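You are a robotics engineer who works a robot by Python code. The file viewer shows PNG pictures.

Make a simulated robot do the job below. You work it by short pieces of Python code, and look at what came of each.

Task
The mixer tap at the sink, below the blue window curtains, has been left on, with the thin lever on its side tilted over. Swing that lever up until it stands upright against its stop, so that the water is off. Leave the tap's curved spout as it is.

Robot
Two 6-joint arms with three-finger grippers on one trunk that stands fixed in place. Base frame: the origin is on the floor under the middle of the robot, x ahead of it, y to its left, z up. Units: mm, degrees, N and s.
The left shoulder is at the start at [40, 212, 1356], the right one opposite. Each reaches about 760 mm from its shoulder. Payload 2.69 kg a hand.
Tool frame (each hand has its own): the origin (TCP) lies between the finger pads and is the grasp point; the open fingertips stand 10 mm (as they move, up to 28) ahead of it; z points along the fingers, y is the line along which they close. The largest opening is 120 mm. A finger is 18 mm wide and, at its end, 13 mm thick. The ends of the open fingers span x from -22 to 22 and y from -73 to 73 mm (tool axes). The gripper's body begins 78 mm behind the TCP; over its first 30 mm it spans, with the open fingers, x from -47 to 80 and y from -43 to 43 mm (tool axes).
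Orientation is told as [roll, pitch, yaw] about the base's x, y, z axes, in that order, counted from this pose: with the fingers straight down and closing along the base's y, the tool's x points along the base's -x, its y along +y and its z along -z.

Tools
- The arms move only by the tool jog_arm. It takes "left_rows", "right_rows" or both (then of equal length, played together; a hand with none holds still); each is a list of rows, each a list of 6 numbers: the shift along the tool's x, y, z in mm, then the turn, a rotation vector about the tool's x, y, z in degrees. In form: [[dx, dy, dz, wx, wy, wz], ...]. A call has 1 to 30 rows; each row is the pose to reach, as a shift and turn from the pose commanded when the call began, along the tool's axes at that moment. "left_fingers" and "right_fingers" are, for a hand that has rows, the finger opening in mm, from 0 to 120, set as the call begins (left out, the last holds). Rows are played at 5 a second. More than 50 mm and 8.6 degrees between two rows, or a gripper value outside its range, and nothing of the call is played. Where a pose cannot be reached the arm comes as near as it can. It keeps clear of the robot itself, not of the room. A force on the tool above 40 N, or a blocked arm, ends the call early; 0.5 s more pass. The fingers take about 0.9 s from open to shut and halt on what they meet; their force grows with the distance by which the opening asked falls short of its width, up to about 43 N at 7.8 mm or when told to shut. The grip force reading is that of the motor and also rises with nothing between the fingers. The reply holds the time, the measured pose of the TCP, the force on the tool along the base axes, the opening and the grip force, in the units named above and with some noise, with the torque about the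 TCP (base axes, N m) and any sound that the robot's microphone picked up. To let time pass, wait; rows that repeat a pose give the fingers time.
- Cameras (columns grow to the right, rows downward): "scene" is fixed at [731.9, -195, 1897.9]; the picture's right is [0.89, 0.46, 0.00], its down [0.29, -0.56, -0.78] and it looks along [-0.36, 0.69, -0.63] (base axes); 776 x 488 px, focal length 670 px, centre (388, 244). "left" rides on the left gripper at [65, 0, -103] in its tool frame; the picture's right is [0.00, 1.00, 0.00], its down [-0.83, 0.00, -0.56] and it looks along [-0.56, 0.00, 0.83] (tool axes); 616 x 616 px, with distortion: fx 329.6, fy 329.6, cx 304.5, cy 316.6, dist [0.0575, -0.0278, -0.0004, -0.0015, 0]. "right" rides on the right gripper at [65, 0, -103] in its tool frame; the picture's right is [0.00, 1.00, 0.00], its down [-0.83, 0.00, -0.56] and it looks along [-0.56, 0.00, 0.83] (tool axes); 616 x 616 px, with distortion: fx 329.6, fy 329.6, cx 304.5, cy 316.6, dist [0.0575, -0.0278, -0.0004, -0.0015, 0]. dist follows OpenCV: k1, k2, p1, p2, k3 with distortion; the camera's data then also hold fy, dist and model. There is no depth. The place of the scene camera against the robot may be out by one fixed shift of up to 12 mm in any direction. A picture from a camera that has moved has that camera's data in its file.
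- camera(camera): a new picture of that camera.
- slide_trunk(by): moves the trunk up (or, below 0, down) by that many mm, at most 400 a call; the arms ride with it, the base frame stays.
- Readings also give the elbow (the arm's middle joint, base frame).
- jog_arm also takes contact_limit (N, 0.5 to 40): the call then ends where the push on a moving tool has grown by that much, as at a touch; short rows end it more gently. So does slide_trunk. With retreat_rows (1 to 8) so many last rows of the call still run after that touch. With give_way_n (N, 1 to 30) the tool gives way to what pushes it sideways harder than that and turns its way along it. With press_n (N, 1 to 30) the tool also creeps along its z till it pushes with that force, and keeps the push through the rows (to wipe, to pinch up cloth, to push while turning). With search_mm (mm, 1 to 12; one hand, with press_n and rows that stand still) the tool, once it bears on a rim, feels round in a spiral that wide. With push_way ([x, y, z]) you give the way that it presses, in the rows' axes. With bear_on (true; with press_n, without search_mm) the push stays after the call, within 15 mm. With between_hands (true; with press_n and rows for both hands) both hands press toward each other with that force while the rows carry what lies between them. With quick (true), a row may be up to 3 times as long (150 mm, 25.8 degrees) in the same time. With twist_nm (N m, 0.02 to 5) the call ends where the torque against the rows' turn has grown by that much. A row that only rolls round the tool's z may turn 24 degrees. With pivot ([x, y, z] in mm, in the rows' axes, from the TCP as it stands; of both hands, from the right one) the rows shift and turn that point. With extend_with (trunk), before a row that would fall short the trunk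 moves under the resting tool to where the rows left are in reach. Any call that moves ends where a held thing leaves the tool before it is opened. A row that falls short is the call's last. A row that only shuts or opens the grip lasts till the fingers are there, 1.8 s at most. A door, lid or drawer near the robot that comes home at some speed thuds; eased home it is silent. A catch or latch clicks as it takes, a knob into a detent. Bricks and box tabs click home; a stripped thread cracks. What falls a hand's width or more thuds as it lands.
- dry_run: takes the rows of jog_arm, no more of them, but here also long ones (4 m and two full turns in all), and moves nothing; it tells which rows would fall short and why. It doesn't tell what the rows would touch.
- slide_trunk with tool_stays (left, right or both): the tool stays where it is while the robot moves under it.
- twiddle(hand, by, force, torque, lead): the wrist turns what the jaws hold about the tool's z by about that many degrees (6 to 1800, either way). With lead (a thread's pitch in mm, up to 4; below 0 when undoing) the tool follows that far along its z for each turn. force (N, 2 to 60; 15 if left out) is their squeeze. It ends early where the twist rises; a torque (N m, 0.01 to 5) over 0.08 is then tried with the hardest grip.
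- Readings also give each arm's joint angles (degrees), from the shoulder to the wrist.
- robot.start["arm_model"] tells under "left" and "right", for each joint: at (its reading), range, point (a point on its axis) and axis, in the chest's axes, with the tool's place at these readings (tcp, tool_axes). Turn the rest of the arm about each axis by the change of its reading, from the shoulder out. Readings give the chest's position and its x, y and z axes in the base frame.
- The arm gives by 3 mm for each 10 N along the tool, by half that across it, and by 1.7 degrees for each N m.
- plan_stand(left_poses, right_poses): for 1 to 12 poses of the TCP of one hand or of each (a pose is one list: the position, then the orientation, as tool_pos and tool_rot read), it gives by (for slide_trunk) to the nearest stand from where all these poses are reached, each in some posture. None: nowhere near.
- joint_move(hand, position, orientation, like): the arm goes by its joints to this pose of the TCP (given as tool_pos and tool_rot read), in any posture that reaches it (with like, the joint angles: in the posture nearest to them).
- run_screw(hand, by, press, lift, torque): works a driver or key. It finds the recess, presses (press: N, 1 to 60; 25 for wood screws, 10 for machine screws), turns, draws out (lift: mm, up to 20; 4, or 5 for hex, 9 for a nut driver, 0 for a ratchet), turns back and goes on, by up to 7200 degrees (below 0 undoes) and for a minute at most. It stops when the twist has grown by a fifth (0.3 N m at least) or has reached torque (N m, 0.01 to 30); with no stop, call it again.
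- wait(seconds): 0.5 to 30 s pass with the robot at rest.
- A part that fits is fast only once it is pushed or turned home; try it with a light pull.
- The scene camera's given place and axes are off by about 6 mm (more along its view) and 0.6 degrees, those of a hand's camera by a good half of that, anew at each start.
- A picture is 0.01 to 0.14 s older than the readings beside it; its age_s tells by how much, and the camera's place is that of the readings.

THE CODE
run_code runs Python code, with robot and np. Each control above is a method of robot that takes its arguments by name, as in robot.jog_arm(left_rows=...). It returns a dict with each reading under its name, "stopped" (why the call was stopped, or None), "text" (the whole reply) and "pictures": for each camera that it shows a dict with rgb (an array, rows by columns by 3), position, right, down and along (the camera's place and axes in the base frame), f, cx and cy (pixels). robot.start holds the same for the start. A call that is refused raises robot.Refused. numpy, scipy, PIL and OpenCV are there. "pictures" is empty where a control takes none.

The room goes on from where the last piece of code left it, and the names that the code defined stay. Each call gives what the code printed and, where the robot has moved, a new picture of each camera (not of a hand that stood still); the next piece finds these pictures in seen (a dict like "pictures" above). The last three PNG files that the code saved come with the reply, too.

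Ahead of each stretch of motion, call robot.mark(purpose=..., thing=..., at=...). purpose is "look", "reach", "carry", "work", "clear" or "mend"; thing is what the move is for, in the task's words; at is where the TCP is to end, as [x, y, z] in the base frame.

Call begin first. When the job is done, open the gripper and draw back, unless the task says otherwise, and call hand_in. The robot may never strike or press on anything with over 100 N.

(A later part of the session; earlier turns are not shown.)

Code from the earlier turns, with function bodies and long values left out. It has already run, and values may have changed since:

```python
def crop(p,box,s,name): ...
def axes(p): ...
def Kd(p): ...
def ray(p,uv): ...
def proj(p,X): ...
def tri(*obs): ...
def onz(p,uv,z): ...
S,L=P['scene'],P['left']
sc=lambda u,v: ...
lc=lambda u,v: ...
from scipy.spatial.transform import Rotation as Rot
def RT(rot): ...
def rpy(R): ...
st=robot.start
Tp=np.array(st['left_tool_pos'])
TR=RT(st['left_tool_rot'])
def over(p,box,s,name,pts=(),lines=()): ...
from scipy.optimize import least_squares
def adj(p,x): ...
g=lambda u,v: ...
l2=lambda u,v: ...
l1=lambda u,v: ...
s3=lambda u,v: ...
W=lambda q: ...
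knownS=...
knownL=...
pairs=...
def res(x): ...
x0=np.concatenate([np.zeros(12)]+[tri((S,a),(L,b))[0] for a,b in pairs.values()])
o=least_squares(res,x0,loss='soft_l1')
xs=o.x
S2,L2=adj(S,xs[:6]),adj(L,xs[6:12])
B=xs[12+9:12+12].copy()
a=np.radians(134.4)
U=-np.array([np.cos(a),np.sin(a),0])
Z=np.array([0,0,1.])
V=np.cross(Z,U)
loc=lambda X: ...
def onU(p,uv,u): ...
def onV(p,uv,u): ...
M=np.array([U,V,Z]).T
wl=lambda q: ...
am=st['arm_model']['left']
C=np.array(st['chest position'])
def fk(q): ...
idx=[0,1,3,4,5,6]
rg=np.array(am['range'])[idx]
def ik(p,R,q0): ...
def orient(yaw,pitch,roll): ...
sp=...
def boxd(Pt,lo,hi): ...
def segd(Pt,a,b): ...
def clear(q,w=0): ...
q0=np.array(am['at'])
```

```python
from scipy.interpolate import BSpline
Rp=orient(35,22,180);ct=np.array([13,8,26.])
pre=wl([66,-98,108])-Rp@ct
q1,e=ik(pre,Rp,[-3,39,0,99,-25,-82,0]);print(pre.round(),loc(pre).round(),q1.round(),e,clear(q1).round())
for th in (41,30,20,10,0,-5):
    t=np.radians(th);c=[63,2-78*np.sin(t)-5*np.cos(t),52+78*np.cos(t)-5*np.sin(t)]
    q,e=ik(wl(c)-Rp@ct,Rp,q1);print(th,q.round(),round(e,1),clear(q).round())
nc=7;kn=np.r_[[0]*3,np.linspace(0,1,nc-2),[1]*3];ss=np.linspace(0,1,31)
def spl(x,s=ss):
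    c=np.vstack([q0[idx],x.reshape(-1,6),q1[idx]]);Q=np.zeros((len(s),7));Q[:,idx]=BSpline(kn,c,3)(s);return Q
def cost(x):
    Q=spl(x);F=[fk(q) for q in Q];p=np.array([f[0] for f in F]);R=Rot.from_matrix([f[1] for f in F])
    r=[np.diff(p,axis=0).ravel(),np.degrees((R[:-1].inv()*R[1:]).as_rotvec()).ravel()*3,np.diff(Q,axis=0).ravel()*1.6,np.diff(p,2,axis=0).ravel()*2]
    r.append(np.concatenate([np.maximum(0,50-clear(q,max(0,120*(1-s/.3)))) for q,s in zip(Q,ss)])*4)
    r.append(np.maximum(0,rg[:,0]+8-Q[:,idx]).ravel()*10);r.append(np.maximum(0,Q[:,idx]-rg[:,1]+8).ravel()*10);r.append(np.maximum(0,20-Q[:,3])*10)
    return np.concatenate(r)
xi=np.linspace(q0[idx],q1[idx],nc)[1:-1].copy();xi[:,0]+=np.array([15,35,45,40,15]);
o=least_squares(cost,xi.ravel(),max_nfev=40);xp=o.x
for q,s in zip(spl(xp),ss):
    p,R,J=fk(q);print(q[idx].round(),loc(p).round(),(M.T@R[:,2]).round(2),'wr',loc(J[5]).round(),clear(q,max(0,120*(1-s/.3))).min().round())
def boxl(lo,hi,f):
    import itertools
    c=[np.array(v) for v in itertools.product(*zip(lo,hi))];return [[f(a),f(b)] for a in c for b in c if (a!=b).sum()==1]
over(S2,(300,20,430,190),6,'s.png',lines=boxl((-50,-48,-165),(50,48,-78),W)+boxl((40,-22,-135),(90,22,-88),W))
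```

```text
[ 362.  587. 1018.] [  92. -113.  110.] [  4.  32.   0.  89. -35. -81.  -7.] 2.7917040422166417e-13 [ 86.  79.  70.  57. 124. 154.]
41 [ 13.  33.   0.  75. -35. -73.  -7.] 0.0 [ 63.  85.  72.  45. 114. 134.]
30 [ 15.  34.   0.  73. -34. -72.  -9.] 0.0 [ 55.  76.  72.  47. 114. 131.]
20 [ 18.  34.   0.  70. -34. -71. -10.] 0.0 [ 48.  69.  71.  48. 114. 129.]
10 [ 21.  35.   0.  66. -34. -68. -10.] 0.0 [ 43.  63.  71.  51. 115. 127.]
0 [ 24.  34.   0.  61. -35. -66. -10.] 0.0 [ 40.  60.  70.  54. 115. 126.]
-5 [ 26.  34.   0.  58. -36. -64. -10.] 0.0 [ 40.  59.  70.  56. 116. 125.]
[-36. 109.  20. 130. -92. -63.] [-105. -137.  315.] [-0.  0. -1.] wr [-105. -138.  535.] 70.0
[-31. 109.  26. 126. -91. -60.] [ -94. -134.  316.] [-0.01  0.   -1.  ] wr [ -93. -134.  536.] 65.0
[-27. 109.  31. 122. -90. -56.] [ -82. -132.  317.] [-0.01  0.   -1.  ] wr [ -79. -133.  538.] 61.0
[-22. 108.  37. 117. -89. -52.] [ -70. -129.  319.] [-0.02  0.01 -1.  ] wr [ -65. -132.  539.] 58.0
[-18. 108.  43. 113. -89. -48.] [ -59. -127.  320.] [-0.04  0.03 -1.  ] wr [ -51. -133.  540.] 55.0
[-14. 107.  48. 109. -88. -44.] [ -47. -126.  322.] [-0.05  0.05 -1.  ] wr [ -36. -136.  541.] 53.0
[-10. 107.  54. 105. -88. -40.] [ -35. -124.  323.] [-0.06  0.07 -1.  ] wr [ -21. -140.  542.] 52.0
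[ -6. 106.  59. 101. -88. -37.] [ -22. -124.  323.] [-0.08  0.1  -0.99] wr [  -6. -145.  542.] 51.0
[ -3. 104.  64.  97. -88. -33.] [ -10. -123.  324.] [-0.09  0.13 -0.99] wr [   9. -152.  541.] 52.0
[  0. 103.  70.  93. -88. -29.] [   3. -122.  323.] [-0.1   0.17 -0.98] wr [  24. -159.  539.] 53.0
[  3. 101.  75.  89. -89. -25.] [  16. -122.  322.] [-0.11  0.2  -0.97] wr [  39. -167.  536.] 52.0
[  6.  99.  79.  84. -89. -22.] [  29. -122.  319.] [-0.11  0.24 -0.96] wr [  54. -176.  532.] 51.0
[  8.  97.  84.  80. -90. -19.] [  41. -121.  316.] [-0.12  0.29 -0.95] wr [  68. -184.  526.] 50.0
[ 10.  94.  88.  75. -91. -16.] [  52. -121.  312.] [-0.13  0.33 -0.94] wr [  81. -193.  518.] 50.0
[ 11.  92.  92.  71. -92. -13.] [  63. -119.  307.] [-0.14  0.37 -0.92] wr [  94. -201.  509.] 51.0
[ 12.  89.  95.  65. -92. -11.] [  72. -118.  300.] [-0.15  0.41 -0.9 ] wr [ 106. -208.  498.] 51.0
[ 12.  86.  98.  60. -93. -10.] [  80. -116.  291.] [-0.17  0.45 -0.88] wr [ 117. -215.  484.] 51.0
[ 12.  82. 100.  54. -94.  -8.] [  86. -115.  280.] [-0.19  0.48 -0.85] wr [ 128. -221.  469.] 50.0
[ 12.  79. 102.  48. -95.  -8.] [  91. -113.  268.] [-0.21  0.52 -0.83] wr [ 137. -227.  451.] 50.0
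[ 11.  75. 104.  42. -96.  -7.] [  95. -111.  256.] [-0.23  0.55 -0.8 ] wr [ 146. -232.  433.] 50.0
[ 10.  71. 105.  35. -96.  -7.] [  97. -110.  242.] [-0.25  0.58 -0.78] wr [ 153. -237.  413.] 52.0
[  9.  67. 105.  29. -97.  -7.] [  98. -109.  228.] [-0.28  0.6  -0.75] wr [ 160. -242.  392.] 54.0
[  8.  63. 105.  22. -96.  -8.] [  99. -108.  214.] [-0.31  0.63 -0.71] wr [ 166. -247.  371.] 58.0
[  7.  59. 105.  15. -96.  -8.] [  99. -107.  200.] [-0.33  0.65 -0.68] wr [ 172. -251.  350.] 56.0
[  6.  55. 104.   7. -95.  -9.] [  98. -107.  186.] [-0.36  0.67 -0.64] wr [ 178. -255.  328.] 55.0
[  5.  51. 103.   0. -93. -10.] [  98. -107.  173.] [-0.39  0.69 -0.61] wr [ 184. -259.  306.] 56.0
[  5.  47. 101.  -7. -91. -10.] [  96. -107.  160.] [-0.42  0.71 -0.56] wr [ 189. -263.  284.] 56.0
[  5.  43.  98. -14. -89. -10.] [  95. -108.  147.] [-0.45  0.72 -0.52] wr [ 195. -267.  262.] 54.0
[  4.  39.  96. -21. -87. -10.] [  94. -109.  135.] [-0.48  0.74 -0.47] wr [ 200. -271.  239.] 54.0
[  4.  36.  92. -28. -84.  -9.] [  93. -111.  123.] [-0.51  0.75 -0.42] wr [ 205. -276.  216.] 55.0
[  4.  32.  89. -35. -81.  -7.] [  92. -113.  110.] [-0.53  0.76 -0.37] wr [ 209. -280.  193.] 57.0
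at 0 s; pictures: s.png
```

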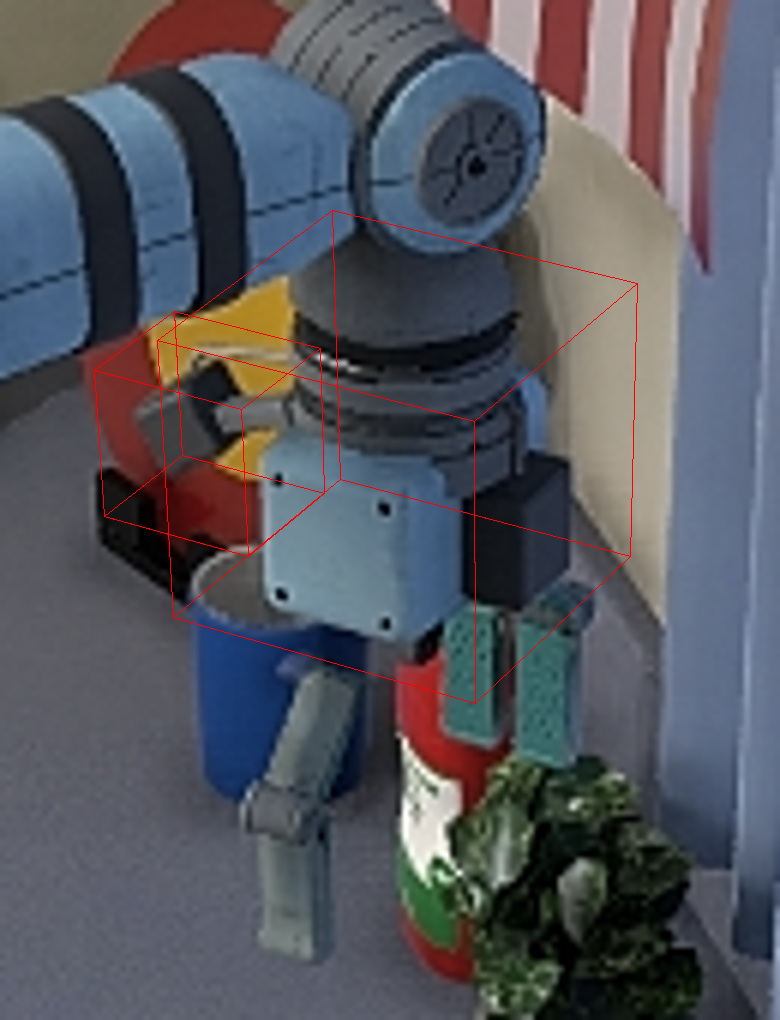

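```python
def rows_from(p0,Ra,poses): return [np.r_[Ra.T@(p-p0),np.degrees(Rot.from_matrix(Ra.T@R).as_rotvec())].round(2).tolist() for p,R in poses]
t=np.linspace(0,1,19)[1:];s=.5*t+.5*(3*t**2-2*t**3)
poses=[fk(q)[:2] for q in spl(xp,s)];poses[-1]=(pre,Rp)
rows=rows_from(Tp,TR,poses)
d=np.diff(np.vstack([np.zeros(6),rows]),axis=0);print(np.linalg.norm(d[:,:3],axis=1).max(),np.linalg.norm(d[:,3:],axis=1).max())
dr=robot.dry_run(left_rows=rows);print(dr)
```

```text
27.875046188302534 5.646707004972013
{'stopped': None, 'text': 'every row is in reach', 'every row is in reach': '', 'pictures': {}}
at 0 s; pictures: scene
```

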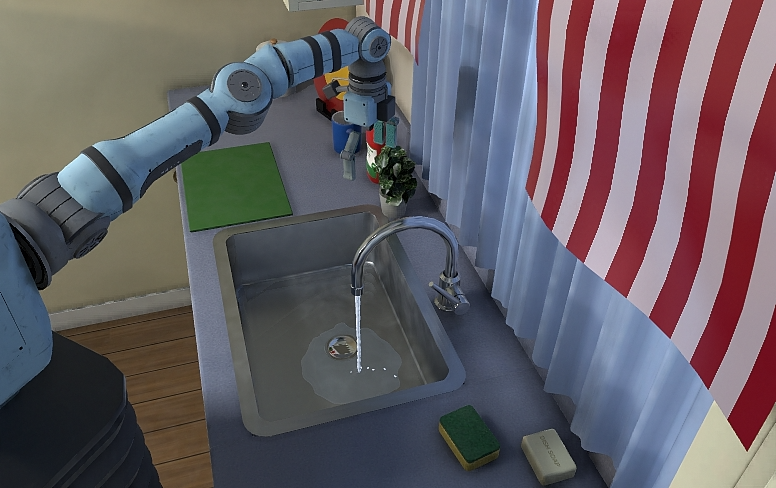

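```python
robot.mark(purpose='reach',thing="the tap's thin lever",at=pre.round(1).tolist())
r=robot.jog_arm(left_rows=rows,left_fingers=0);print(r['text']);print(pre,rpy(Rp))
```

```text
clock: 4.2
left_tool_pos: [363.8, 586.9, 1018.5]
left_tool_rot: [68.2, -0.1, -10.6]
left_contact_force: [0.0, 0.9, 0.1]
left_moment: [-0.01, 0.0, 0.01]
left_width: 0.0
left_grip_force: 34.6
left_joint angles: [4.2, 32.1, 0.0, 88.6, -35.2, -80.6, -7.1]
left_elbow: [86.4, 368.4, 1111.9]
right_tool_pos: [552.5, -212.7, 1137.1]
right_tool_rot: [0.0, 0.1, 0.0]
right_contact_force: [0.0, -0.7, -0.1]
right_moment: [-0.02, 0.03, -0.02]
right_width: 120.1
right_grip_force: 0.1
right_joint angles: [69.8, -0.1, 0.0, 45.3, -0.1, -115.1, 0.0]
right_elbow: [325.3, -212.5, 1278.9]
left joints allow a turn about the tool's z of: [160.0, -180.0]
trunk travel left (down, up): [-483.0, 15.0]
chest position: [0.0, -0.8, 1355.7]
chest axes: [[1.0, 0.0, -0.0002], [0.0, 1.0, -0.0001], [0.0002, 0.0001, 1.0]]
[ 361.82825404  587.35157673 1017.66753918] [ 6.80000000e+01 -1.27222187e-14 -1.06000000e+01]
at 4 s; pictures: scene, left
```

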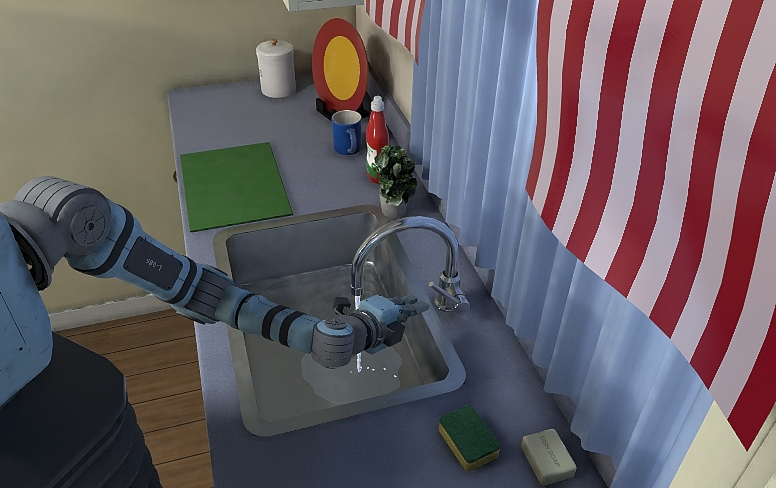

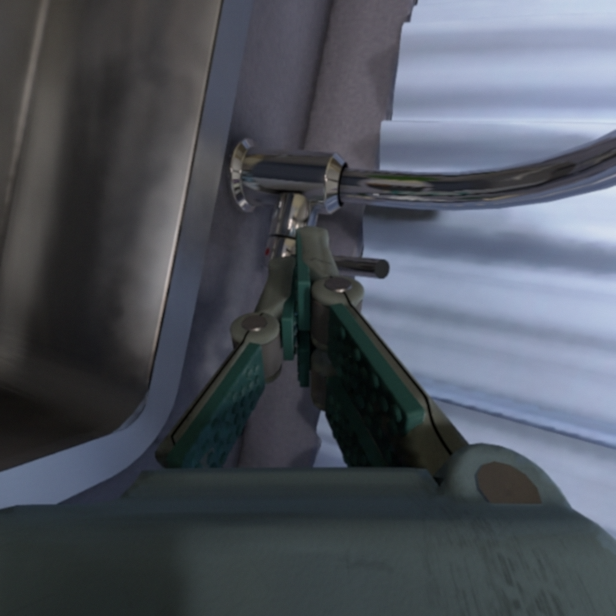

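```python
Sb,Lb=adj(seen['scene'],xs[:6]),adj(seen['left'],xs[6:12])
p1=np.array(r['left_tool_pos']);R1=RT(r['left_tool_rot'])
tip,e=tri((S2,sc(310,440)),(Lb,(382,268.5)));print('tip',loc(tip).round(1),e,'in tool',(R1.T@(tip-p1)).round(1))
X,e=tri((S2,sc(505,335)),(L2,lc(762,482)),(Lb,(343,185)));print('collar',loc(X).round(1),e)
X,e=tri((S2,sc(468,622)),(L2,lc(740,228)),(Lb,(243,175)));print('base',loc(X).round(1),e)
circ=lambda u,rad,v=2,z=52:wl([[u,v+rad*np.cos(a),z+rad*np.sin(a)] for a in np.linspace(0,2*np.pi,30)])
fp=[p1+R1@np.array(q) for q in [(22,0,28),(22,13,28),(4,13,28),(-4,13,28),(-22,13,28),(-22,0,28)]]
ln=[circ(74,16),circ(50,16),wl([[63,2,52],loc(tip)])]
over(Lb,(215,125,415,325),5,'l.png',fp,ln)
over(Sb,(380,245,480,345),10,'s.png',fp,ln)
```

```text
tip [ 66.7 -65.5 130.6] [1.5, 1.5] in tool [-4.2 37.8 42.4]
collar [-0.2  1.2 81.8] [1.7, 0.8, 1.8]
base [-0.3 -0.3  1.1] [1.3, 0.5, 1.0]
at 4 s; pictures: l.png, s.png
```

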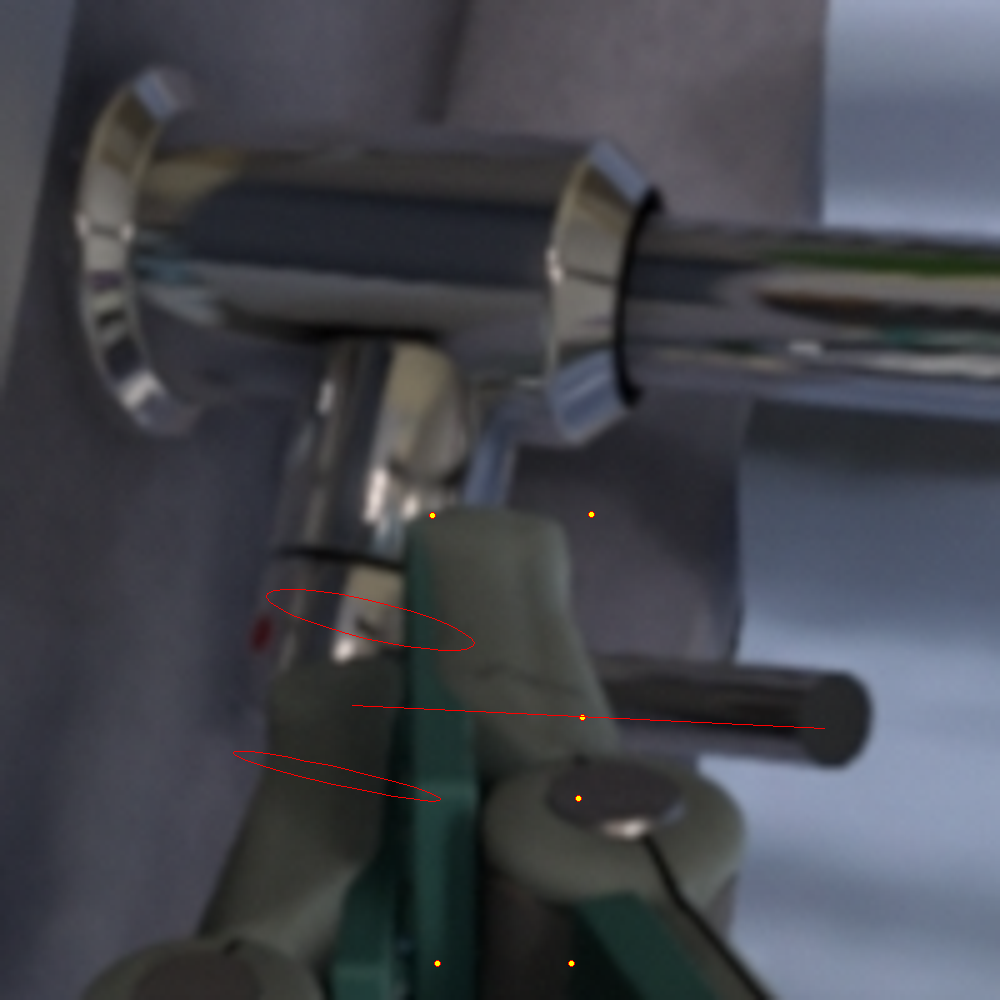

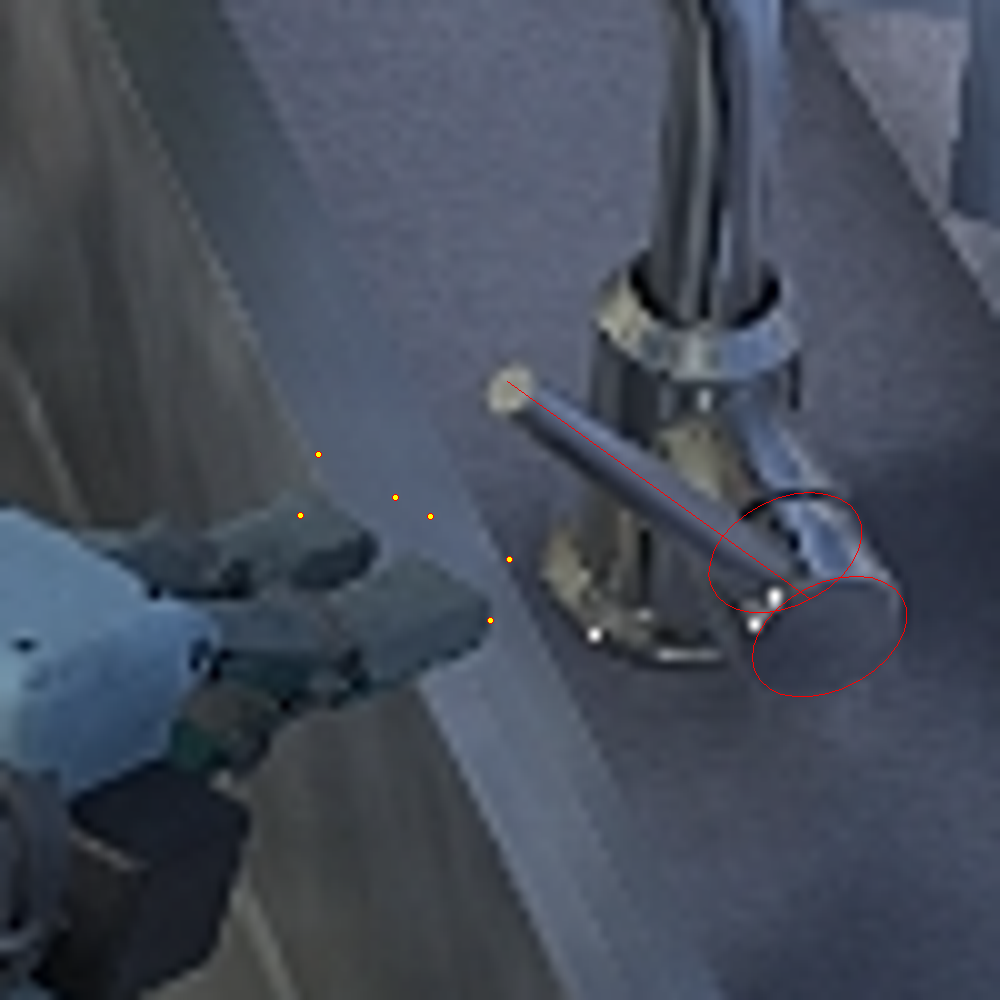

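```python
ca=np.array([12,12,31.]);uL=65.;rr=80
arc=lambda th:np.array([uL,1-rr*np.sin(np.radians(th)),53+rr*np.cos(np.radians(th))])
c0=loc(pre+Rp@ca);print(c0)
path=[c0+(arc(41)-c0)*k/8 for k in range(1,9)]+[arc(th) for th in [37.5,34,30.5,27,23.5,20,16.5,13,10,7.5,5.5,4,2.7,1.5,.4,-.6,-1.6,-2.6,-3.6]]
poses=[(wl(c)-Rp@ca,Rp) for c in path]
rows=rows_from(pre,Rp,poses)
dr=robot.dry_run(left_rows=rows);print(dr['text'])
if 'every row' in dr['text']:
    robot.mark(purpose='work',thing="the tap's thin lever",at=(wl(arc(0))-Rp@ca).round(1).tolist())
    r=robot.jog_arm(left_rows=rows,contact_limit=10);print(r['text'])
    p2=np.array(r['left_tool_pos']);R2=RT(r['left_tool_rot']);print(loc(p2+R2@ca),M.T@np.array(r['left_contact_force']))
```

```text
[ 63.30063593 -92.40146179 109.83570245]
every row is in reach
clock: 9.9
left_tool_pos: [433.5, 652.5, 1042.2]
left_tool_rot: [68.1, 0.1, -10.4]
left_contact_force: [-2.8, -5.6, 1.4]
left_moment: [0.05, 0.0, 0.14]
left_width: 0.0
left_grip_force: 34.6
left_joint angles: [25.6, 33.4, 0.0, 60.2, -36.0, -65.9, -10.7]
left_elbow: [172.2, 372.4, 1143.0]
right_tool_pos: [551.5, -214.2, 1137.1]
right_tool_rot: [0.0, 0.0, 0.0]
right_contact_force: [-0.2, -0.1, 0.4]
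right_moment: [0.0, -0.01, -0.01]
right_width: 120.1
right_grip_force: 0.1
right_joint angles: [69.7, 0.0, 0.0, 45.4, -0.1, -115.2, 0.0]
right_elbow: [324.7, -211.7, 1279.3]
left joints allow a turn about the tool's z of: [160.0, -180.0]
trunk travel left (down, up): [-483.0, 15.0]
chest position: [-0.6, -2.5, 1356.2]
chest axes: [[1.0, 0.0, 0.0003], [0.0, 1.0, 0.0013], [-0.0003, -0.0013, 1.0]]
[ 66.82806599   4.28725399 134.44711979] [ 2.04198965 -5.91863821  1.4       ]
at 10 s; pictures: scene, left
```

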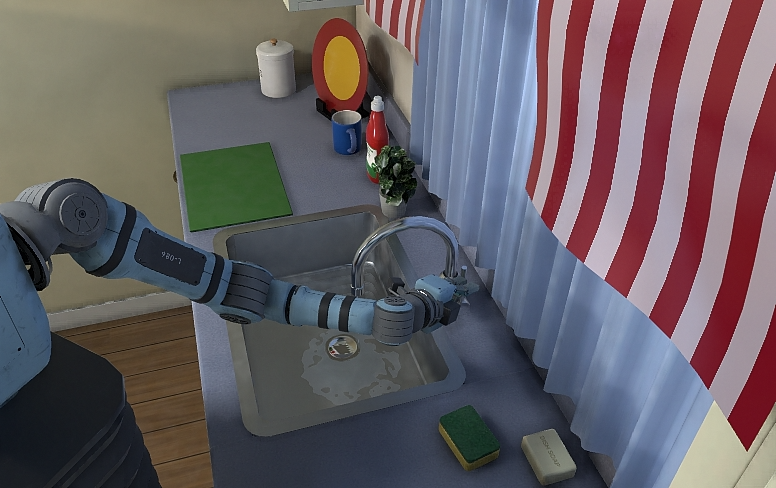

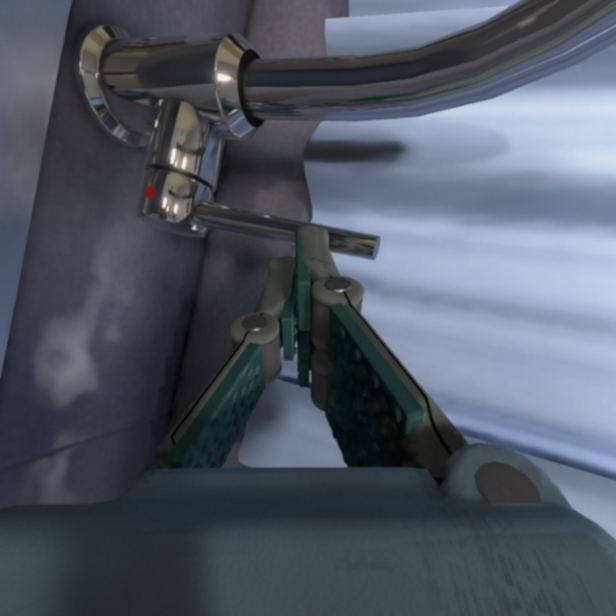

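```python
Sc,Lc=adj(seen['scene'],xs[:6]),adj(seen['left'],xs[6:12])
tips=[wl([65.5,1-100*np.sin(np.radians(t)),53+100*np.cos(np.radians(t))]) for t in (10,5,0,-5)]
ln=[circ(74,16),circ(49,16),wl([[65,1,53],[65,1,153]])]
over(Lc,(120,100,420,300),4,'l.png',tips,ln)
over(Sc,(420,245,500,325),12,'s.png',tips,ln)
crop(Sc,(420,245,500,325),12,'s2.png')
```

```text
at 10 s; pictures: l.png, s.png, s2.png
```

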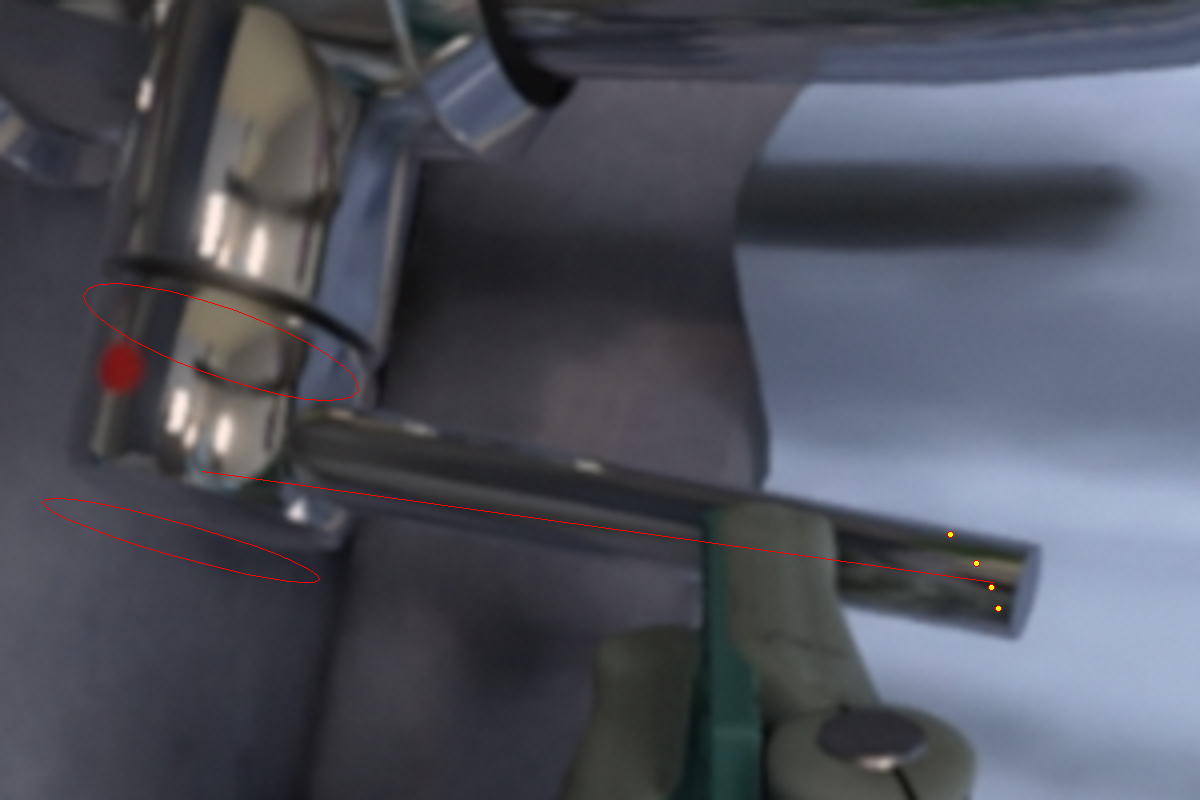

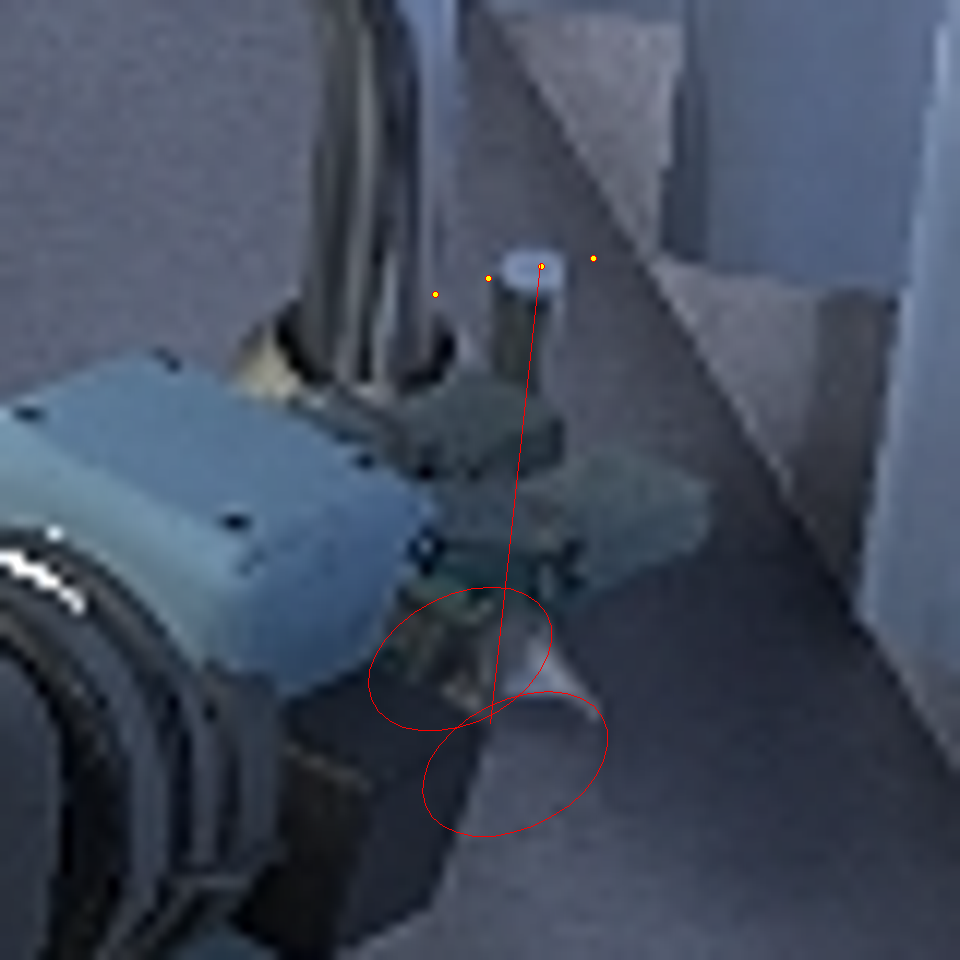

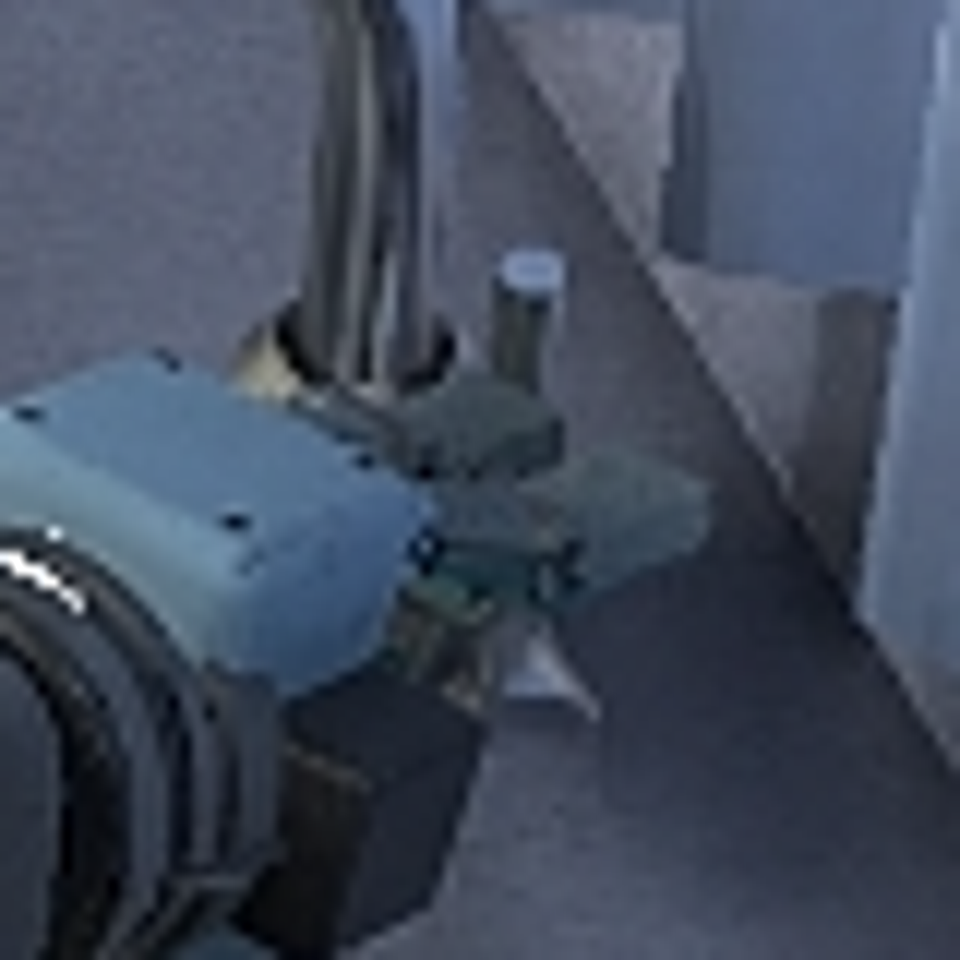

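```python
pc=poses[-1][0]
robot.mark(purpose='work',thing="the tap's thin lever",at=(pc+V*2).round(1).tolist())
r=robot.jog_arm(left_rows=rows_from(pc,Rp,[(pc+V*k,Rp) for k in (1,2,3)]),contact_limit=5);print(r['text'],r['stopped'])
p3=np.array(r['left_tool_pos']);R3=RT(r['left_tool_rot']);print(loc(p3+R3@ca),M.T@np.array(r['left_contact_force']))
Sd=adj(robot.camera(camera='scene')['pictures']['scene'],xs[:6]);over(Sd,(420,245,500,325),12,'s.png',tips,ln)
```

```text
clock: 11.2
left_tool_pos: [435.7, 654.7, 1042.6]
left_tool_rot: [68.1, 0.1, -10.4]
left_contact_force: [-2.4, -5.8, 1.2]
left_moment: [0.06, 0.01, 0.13]
left_width: 0.0
left_grip_force: 34.7
left_joint angles: [26.6, 33.3, 0.0, 58.6, -36.4, -65.0, -10.6]
left_elbow: [174.9, 372.7, 1148.2]
right_tool_pos: [551.4, -214.4, 1137.1]
right_tool_rot: [0.0, 0.0, 0.0]
right_contact_force: [0.3, -0.6, 0.5]
right_moment: [0.0, 0.0, 0.02]
right_width: 120.1
right_grip_force: 0.1
right_joint angles: [69.7, 0.0, 0.0, 45.5, -0.1, -115.2, 0.0]
right_elbow: [324.7, -211.7, 1279.3]
left joints allow a turn about the tool's z of: [160.0, -180.0]
trunk travel left (down, up): [-483.0, 15.0]
chest position: [-0.7, -2.7, 1356.2]
chest axes: [[1.0, 0.0, 0.0004], [0.0, 1.0, 0.0014], [-0.0004, -0.0014, 1.0]] None
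[ 66.79548544   7.39835323 134.84711979] [ 2.46474952 -5.77278181  1.2       ]
at 11 s; pictures: scene, s.png
```

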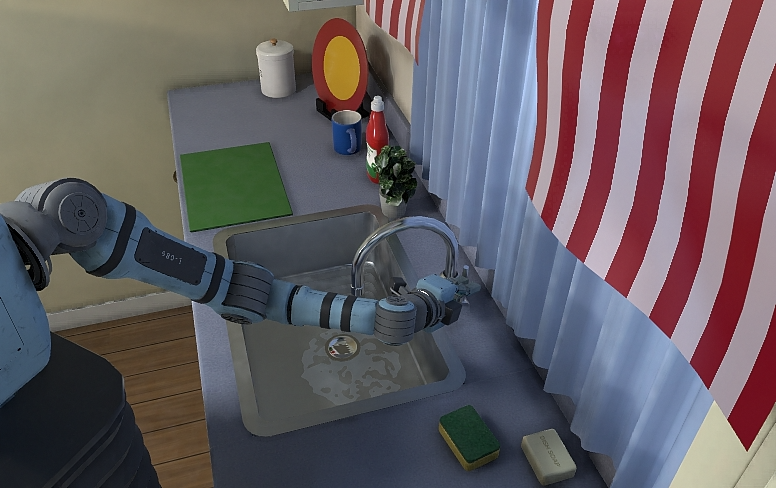

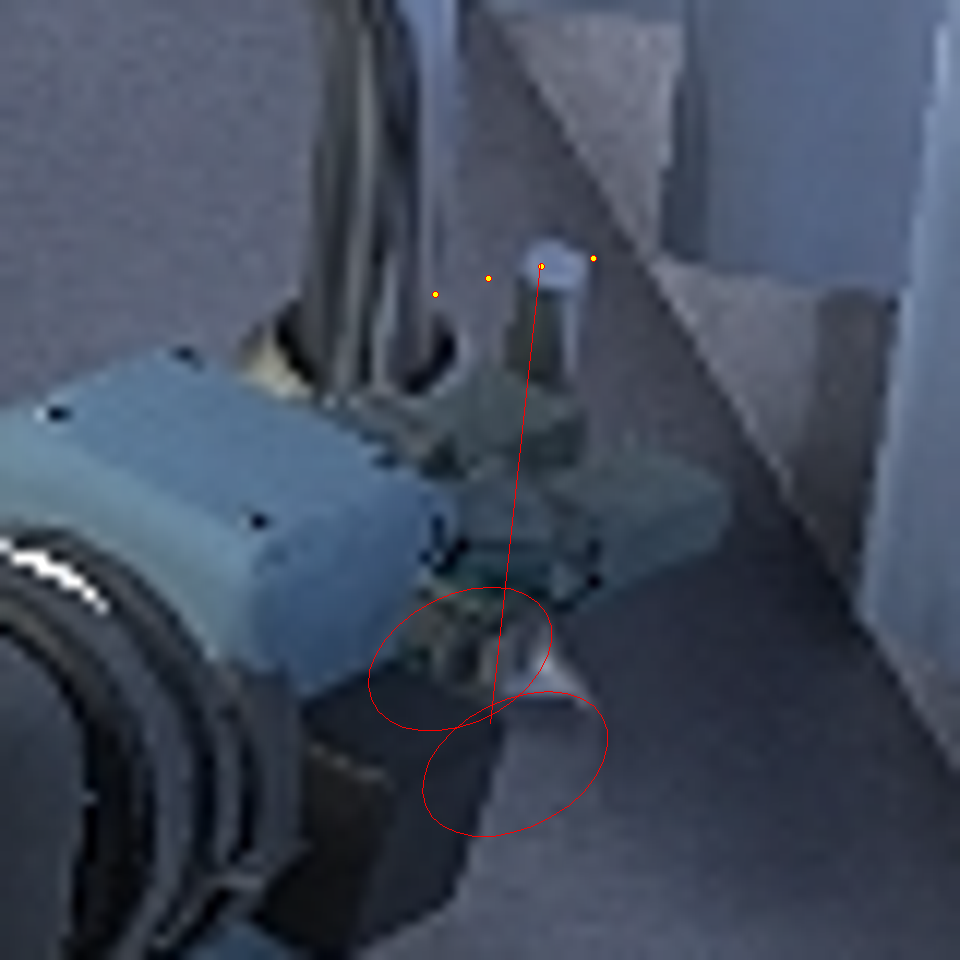

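```python
pc=pc+V*3
robot.mark(purpose='work',thing="the tap's thin lever",at=(pc+V*4).round(1).tolist())
r=robot.jog_arm(left_rows=rows_from(pc,Rp,[(pc+V*k*1.25,Rp) for k in range(1,9)]),contact_limit=5);print(r['text'],r['stopped'])
p3=np.array(r['left_tool_pos']);R3=RT(r['left_tool_rot']);print(loc(p3+R3@ca),M.T@np.array(r['left_contact_force']))
Sd=adj(robot.camera(camera='scene')['pictures']['scene'],xs[:6]);over(Sd,(420,245,500,325),12,'s.png',tips,ln)
Ld=adj(robot.camera(camera='left')['pictures']['left'],xs[6:12]);over(Ld,(60,0,460,300),3,'l.png',tips,ln)
```

```text
clock: 12.6
left_tool_pos: [435.1, 653.7, 1041.6]
left_tool_rot: [68.1, 0.1, -10.2]
left_contact_force: [-0.3, -5.3, 1.7]
left_moment: [0.06, 0.06, 0.1]
left_width: 0.0
left_grip_force: 34.8
left_joint angles: [27.0, 33.1, 0.0, 57.9, -36.9, -64.9, -10.2]
left_elbow: [174.1, 371.1, 1150.2]
right_tool_pos: [551.3, -214.6, 1137.0]
right_tool_rot: [0.1, 0.0, 0.0]
right_contact_force: [-0.4, -0.4, 0.5]
right_moment: [-0.01, -0.01, -0.01]
right_width: 120.1
right_grip_force: 0.2
right_joint angles: [69.7, 0.0, 0.0, 45.4, 0.0, -115.2, 0.0]
right_elbow: [324.7, -211.7, 1279.3]
left joints allow a turn about the tool's z of: [160.0, -180.0]
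trunk travel left (down, up): [-482.0, 15.0]
chest position: [-0.9, -2.9, 1356.2]
chest axes: [[1.0, 0.0, 0.0006], [0.0, 1.0, 0.0016], [-0.0006, -0.0016, 1.0]]
stopped in row 4 (left hand): the force on the tool changed by as much as was asked; the commanded pose now lies on the row's line, as far along as the tool got stopped in row 4 (left hand): the force on the tool changed by as much as was asked; the commanded pose now lies on the row's line, as far along as the tool got
[ 67.01967432   6.16877191 133.84711979] [ 3.5768062  -3.92255751  1.7       ]
at 13 s; pictures: scene, s.png, l.png
```

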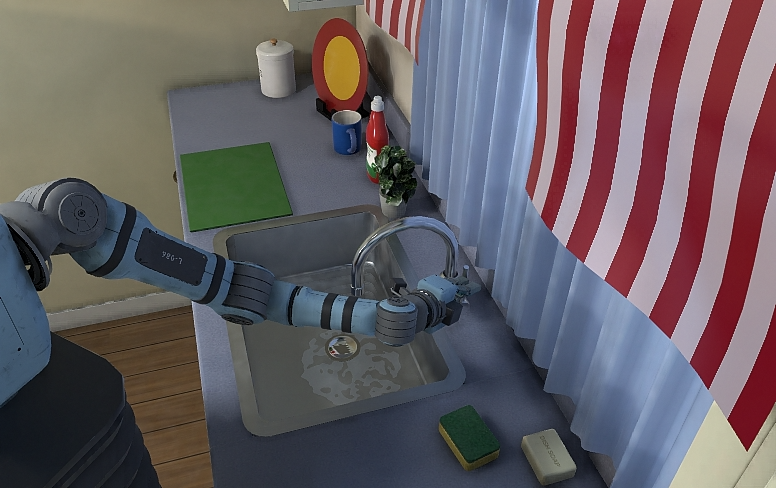

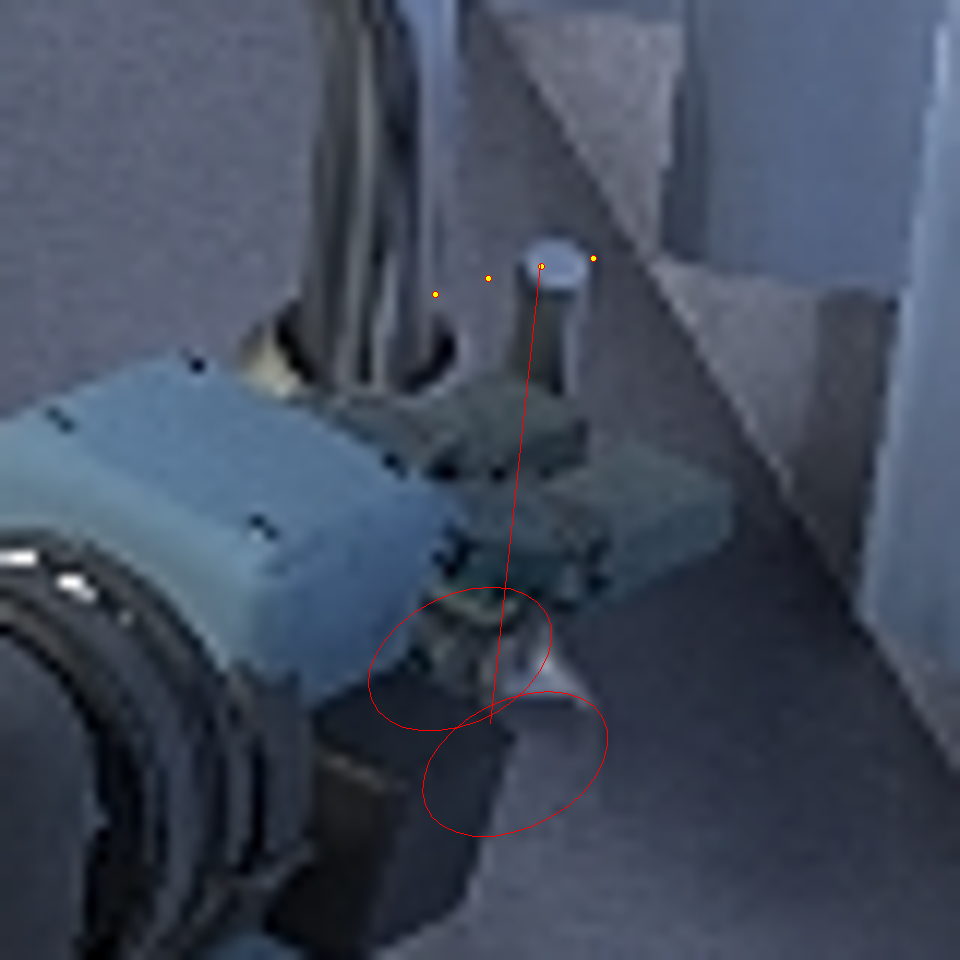

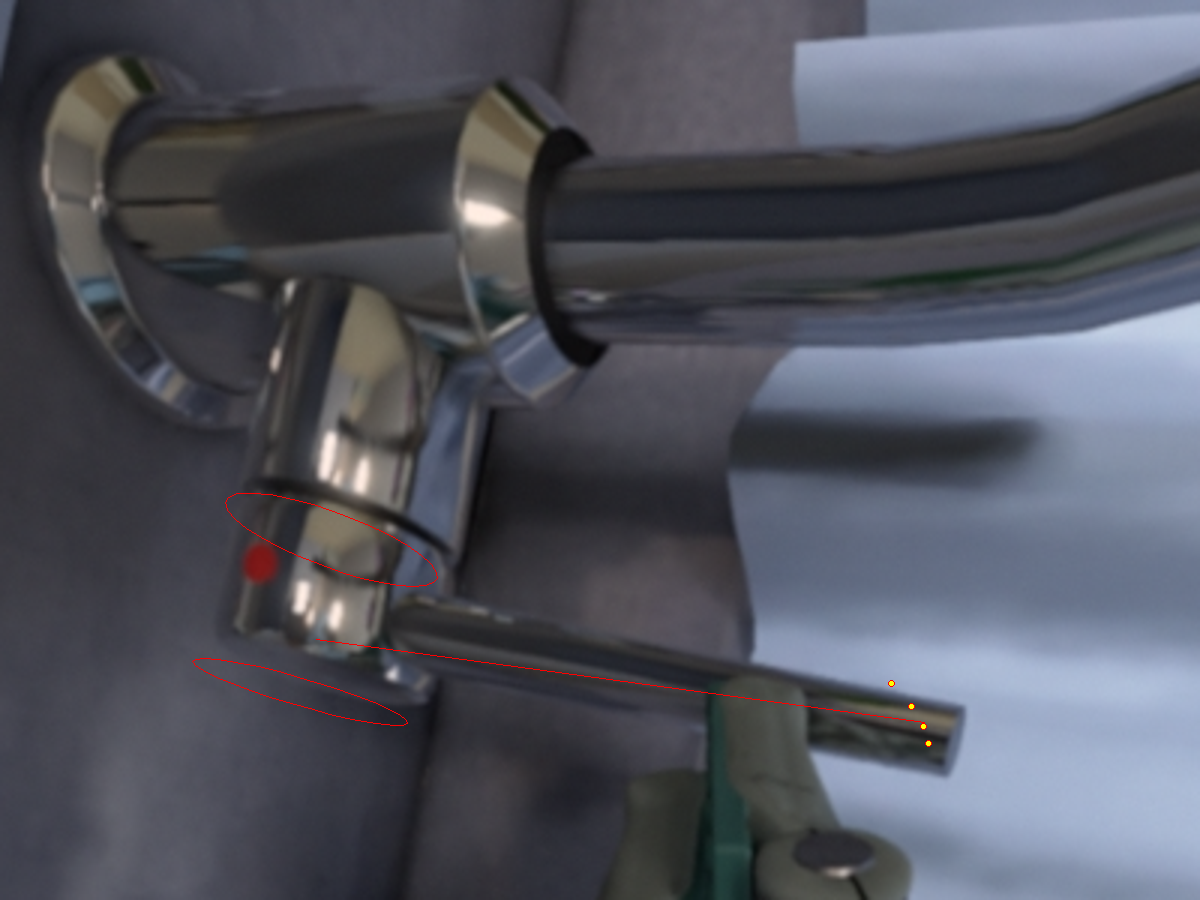

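```python
l3=loc(p3);cp=np.array([l3,l3+[8,-50,5],l3+[35,-95,35],l3+[55,-125,85]])
bz=lambda s:wl((1-s)**3*cp[0]+3*s*(1-s)**2*cp[1]+3*s*s*(1-s)*cp[2]+s**3*cp[3])
A=[(bz(s),R3) for s in (.08,.22)];Bq=[(bz(s),R3) for s in (.36,.54,.72,.88,1)]
q=np.array(r['left_joint angles']);cl=[]
for p,R in A+Bq:
    q,e=ik(p,R,q);cl.append(clear(q,120).min());print(loc(p).round(),q.round(),round(e,1),cl[-1].round())
dr=robot.dry_run(left_rows=rows_from(p3,R3,A+Bq));print(dr['text'])
if 'every row' in dr['text'] and min(cl)>25:
    robot.mark(purpose='clear',thing="the tap's thin lever",at=Bq[-1][0].round(1).tolist())
    r=robot.jog_arm(left_rows=rows_from(p3,R3,A))
    if not r['stopped']: r=robot.jog_arm(left_rows=rows_from(A[-1][0],R3,Bq),left_fingers=120)
    print(r['text'])
    Se=adj(robot.camera(camera='scene')['pictures']['scene'],xs[:6]);over(Se,(330,195,500,335),6,'s.png',tips,[wl(sp)]);over(S2,(330,195,500,335),6,'s0.png',tips,[wl(sp)])
```

```text
[ 98. -26. 136.] [ 24.  33.   0.  64. -35. -69. -11.] 0.0 41.0
[104. -46. 141.] [ 19.  33.   0.  73. -34. -74. -12.] 0.0 42.0
[111. -66. 149.] [ 16.  33.   0.  81. -34. -79. -14.] 0.0 49.0
[122. -89. 163.] [ 14.  32.   0.  90. -34. -86. -16.] 0.0 59.0
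[ 133. -110.  182.] [ 13.  31.   0.  97. -36. -92. -20.] 0.0 72.0
[ 144. -128.  202.] [ 13.  29.   0. 104. -37. -97. -24.] 0.0 86.0
[ 151. -139.  219.] [  14.   28.    0.  108.  -39. -100.  -28.] 0.0 97.0
every row is in reach
clock: 15.0
left_tool_pos: [384.3, 532.4, 1126.5]
left_tool_rot: [67.8, 0.0, -10.8]
left_contact_force: [-0.5, 0.0, 0.0]
left_moment: [0.02, -0.01, -0.03]
left_width: 119.8
left_grip_force: 0.0
left_joint angles: [13.4, 29.3, 0.0, 108.0, -37.1, -99.7, -27.3]
left_elbow: [125.7, 354.4, 1116.2]
right_tool_pos: [552.7, -212.9, 1136.1]
right_tool_rot: [0.0, 0.1, 0.0]
right_contact_force: [-0.5, 0.6, -1.1]
right_moment: [-0.01, 0.0, -0.01]
right_width: 120.1
right_grip_force: 0.1
right_joint angles: [69.7, 0.0, 0.0, 45.4, -0.1, -115.2, 0.0]
right_elbow: [324.7, -211.7, 1279.3]
left joints allow a turn about the tool's z of: [140.0, -200.0]
trunk travel left (down, up): [-482.0, 15.0]
chest position: [0.3, 0.4, 1356.4]
chest axes: [[1.0, 0.0, -0.0002], [0.0, 1.0, 0.0002], [0.0002, -0.0002, 1.0]]
at 15 s; pictures: scene, left, s.png, s0.png
```

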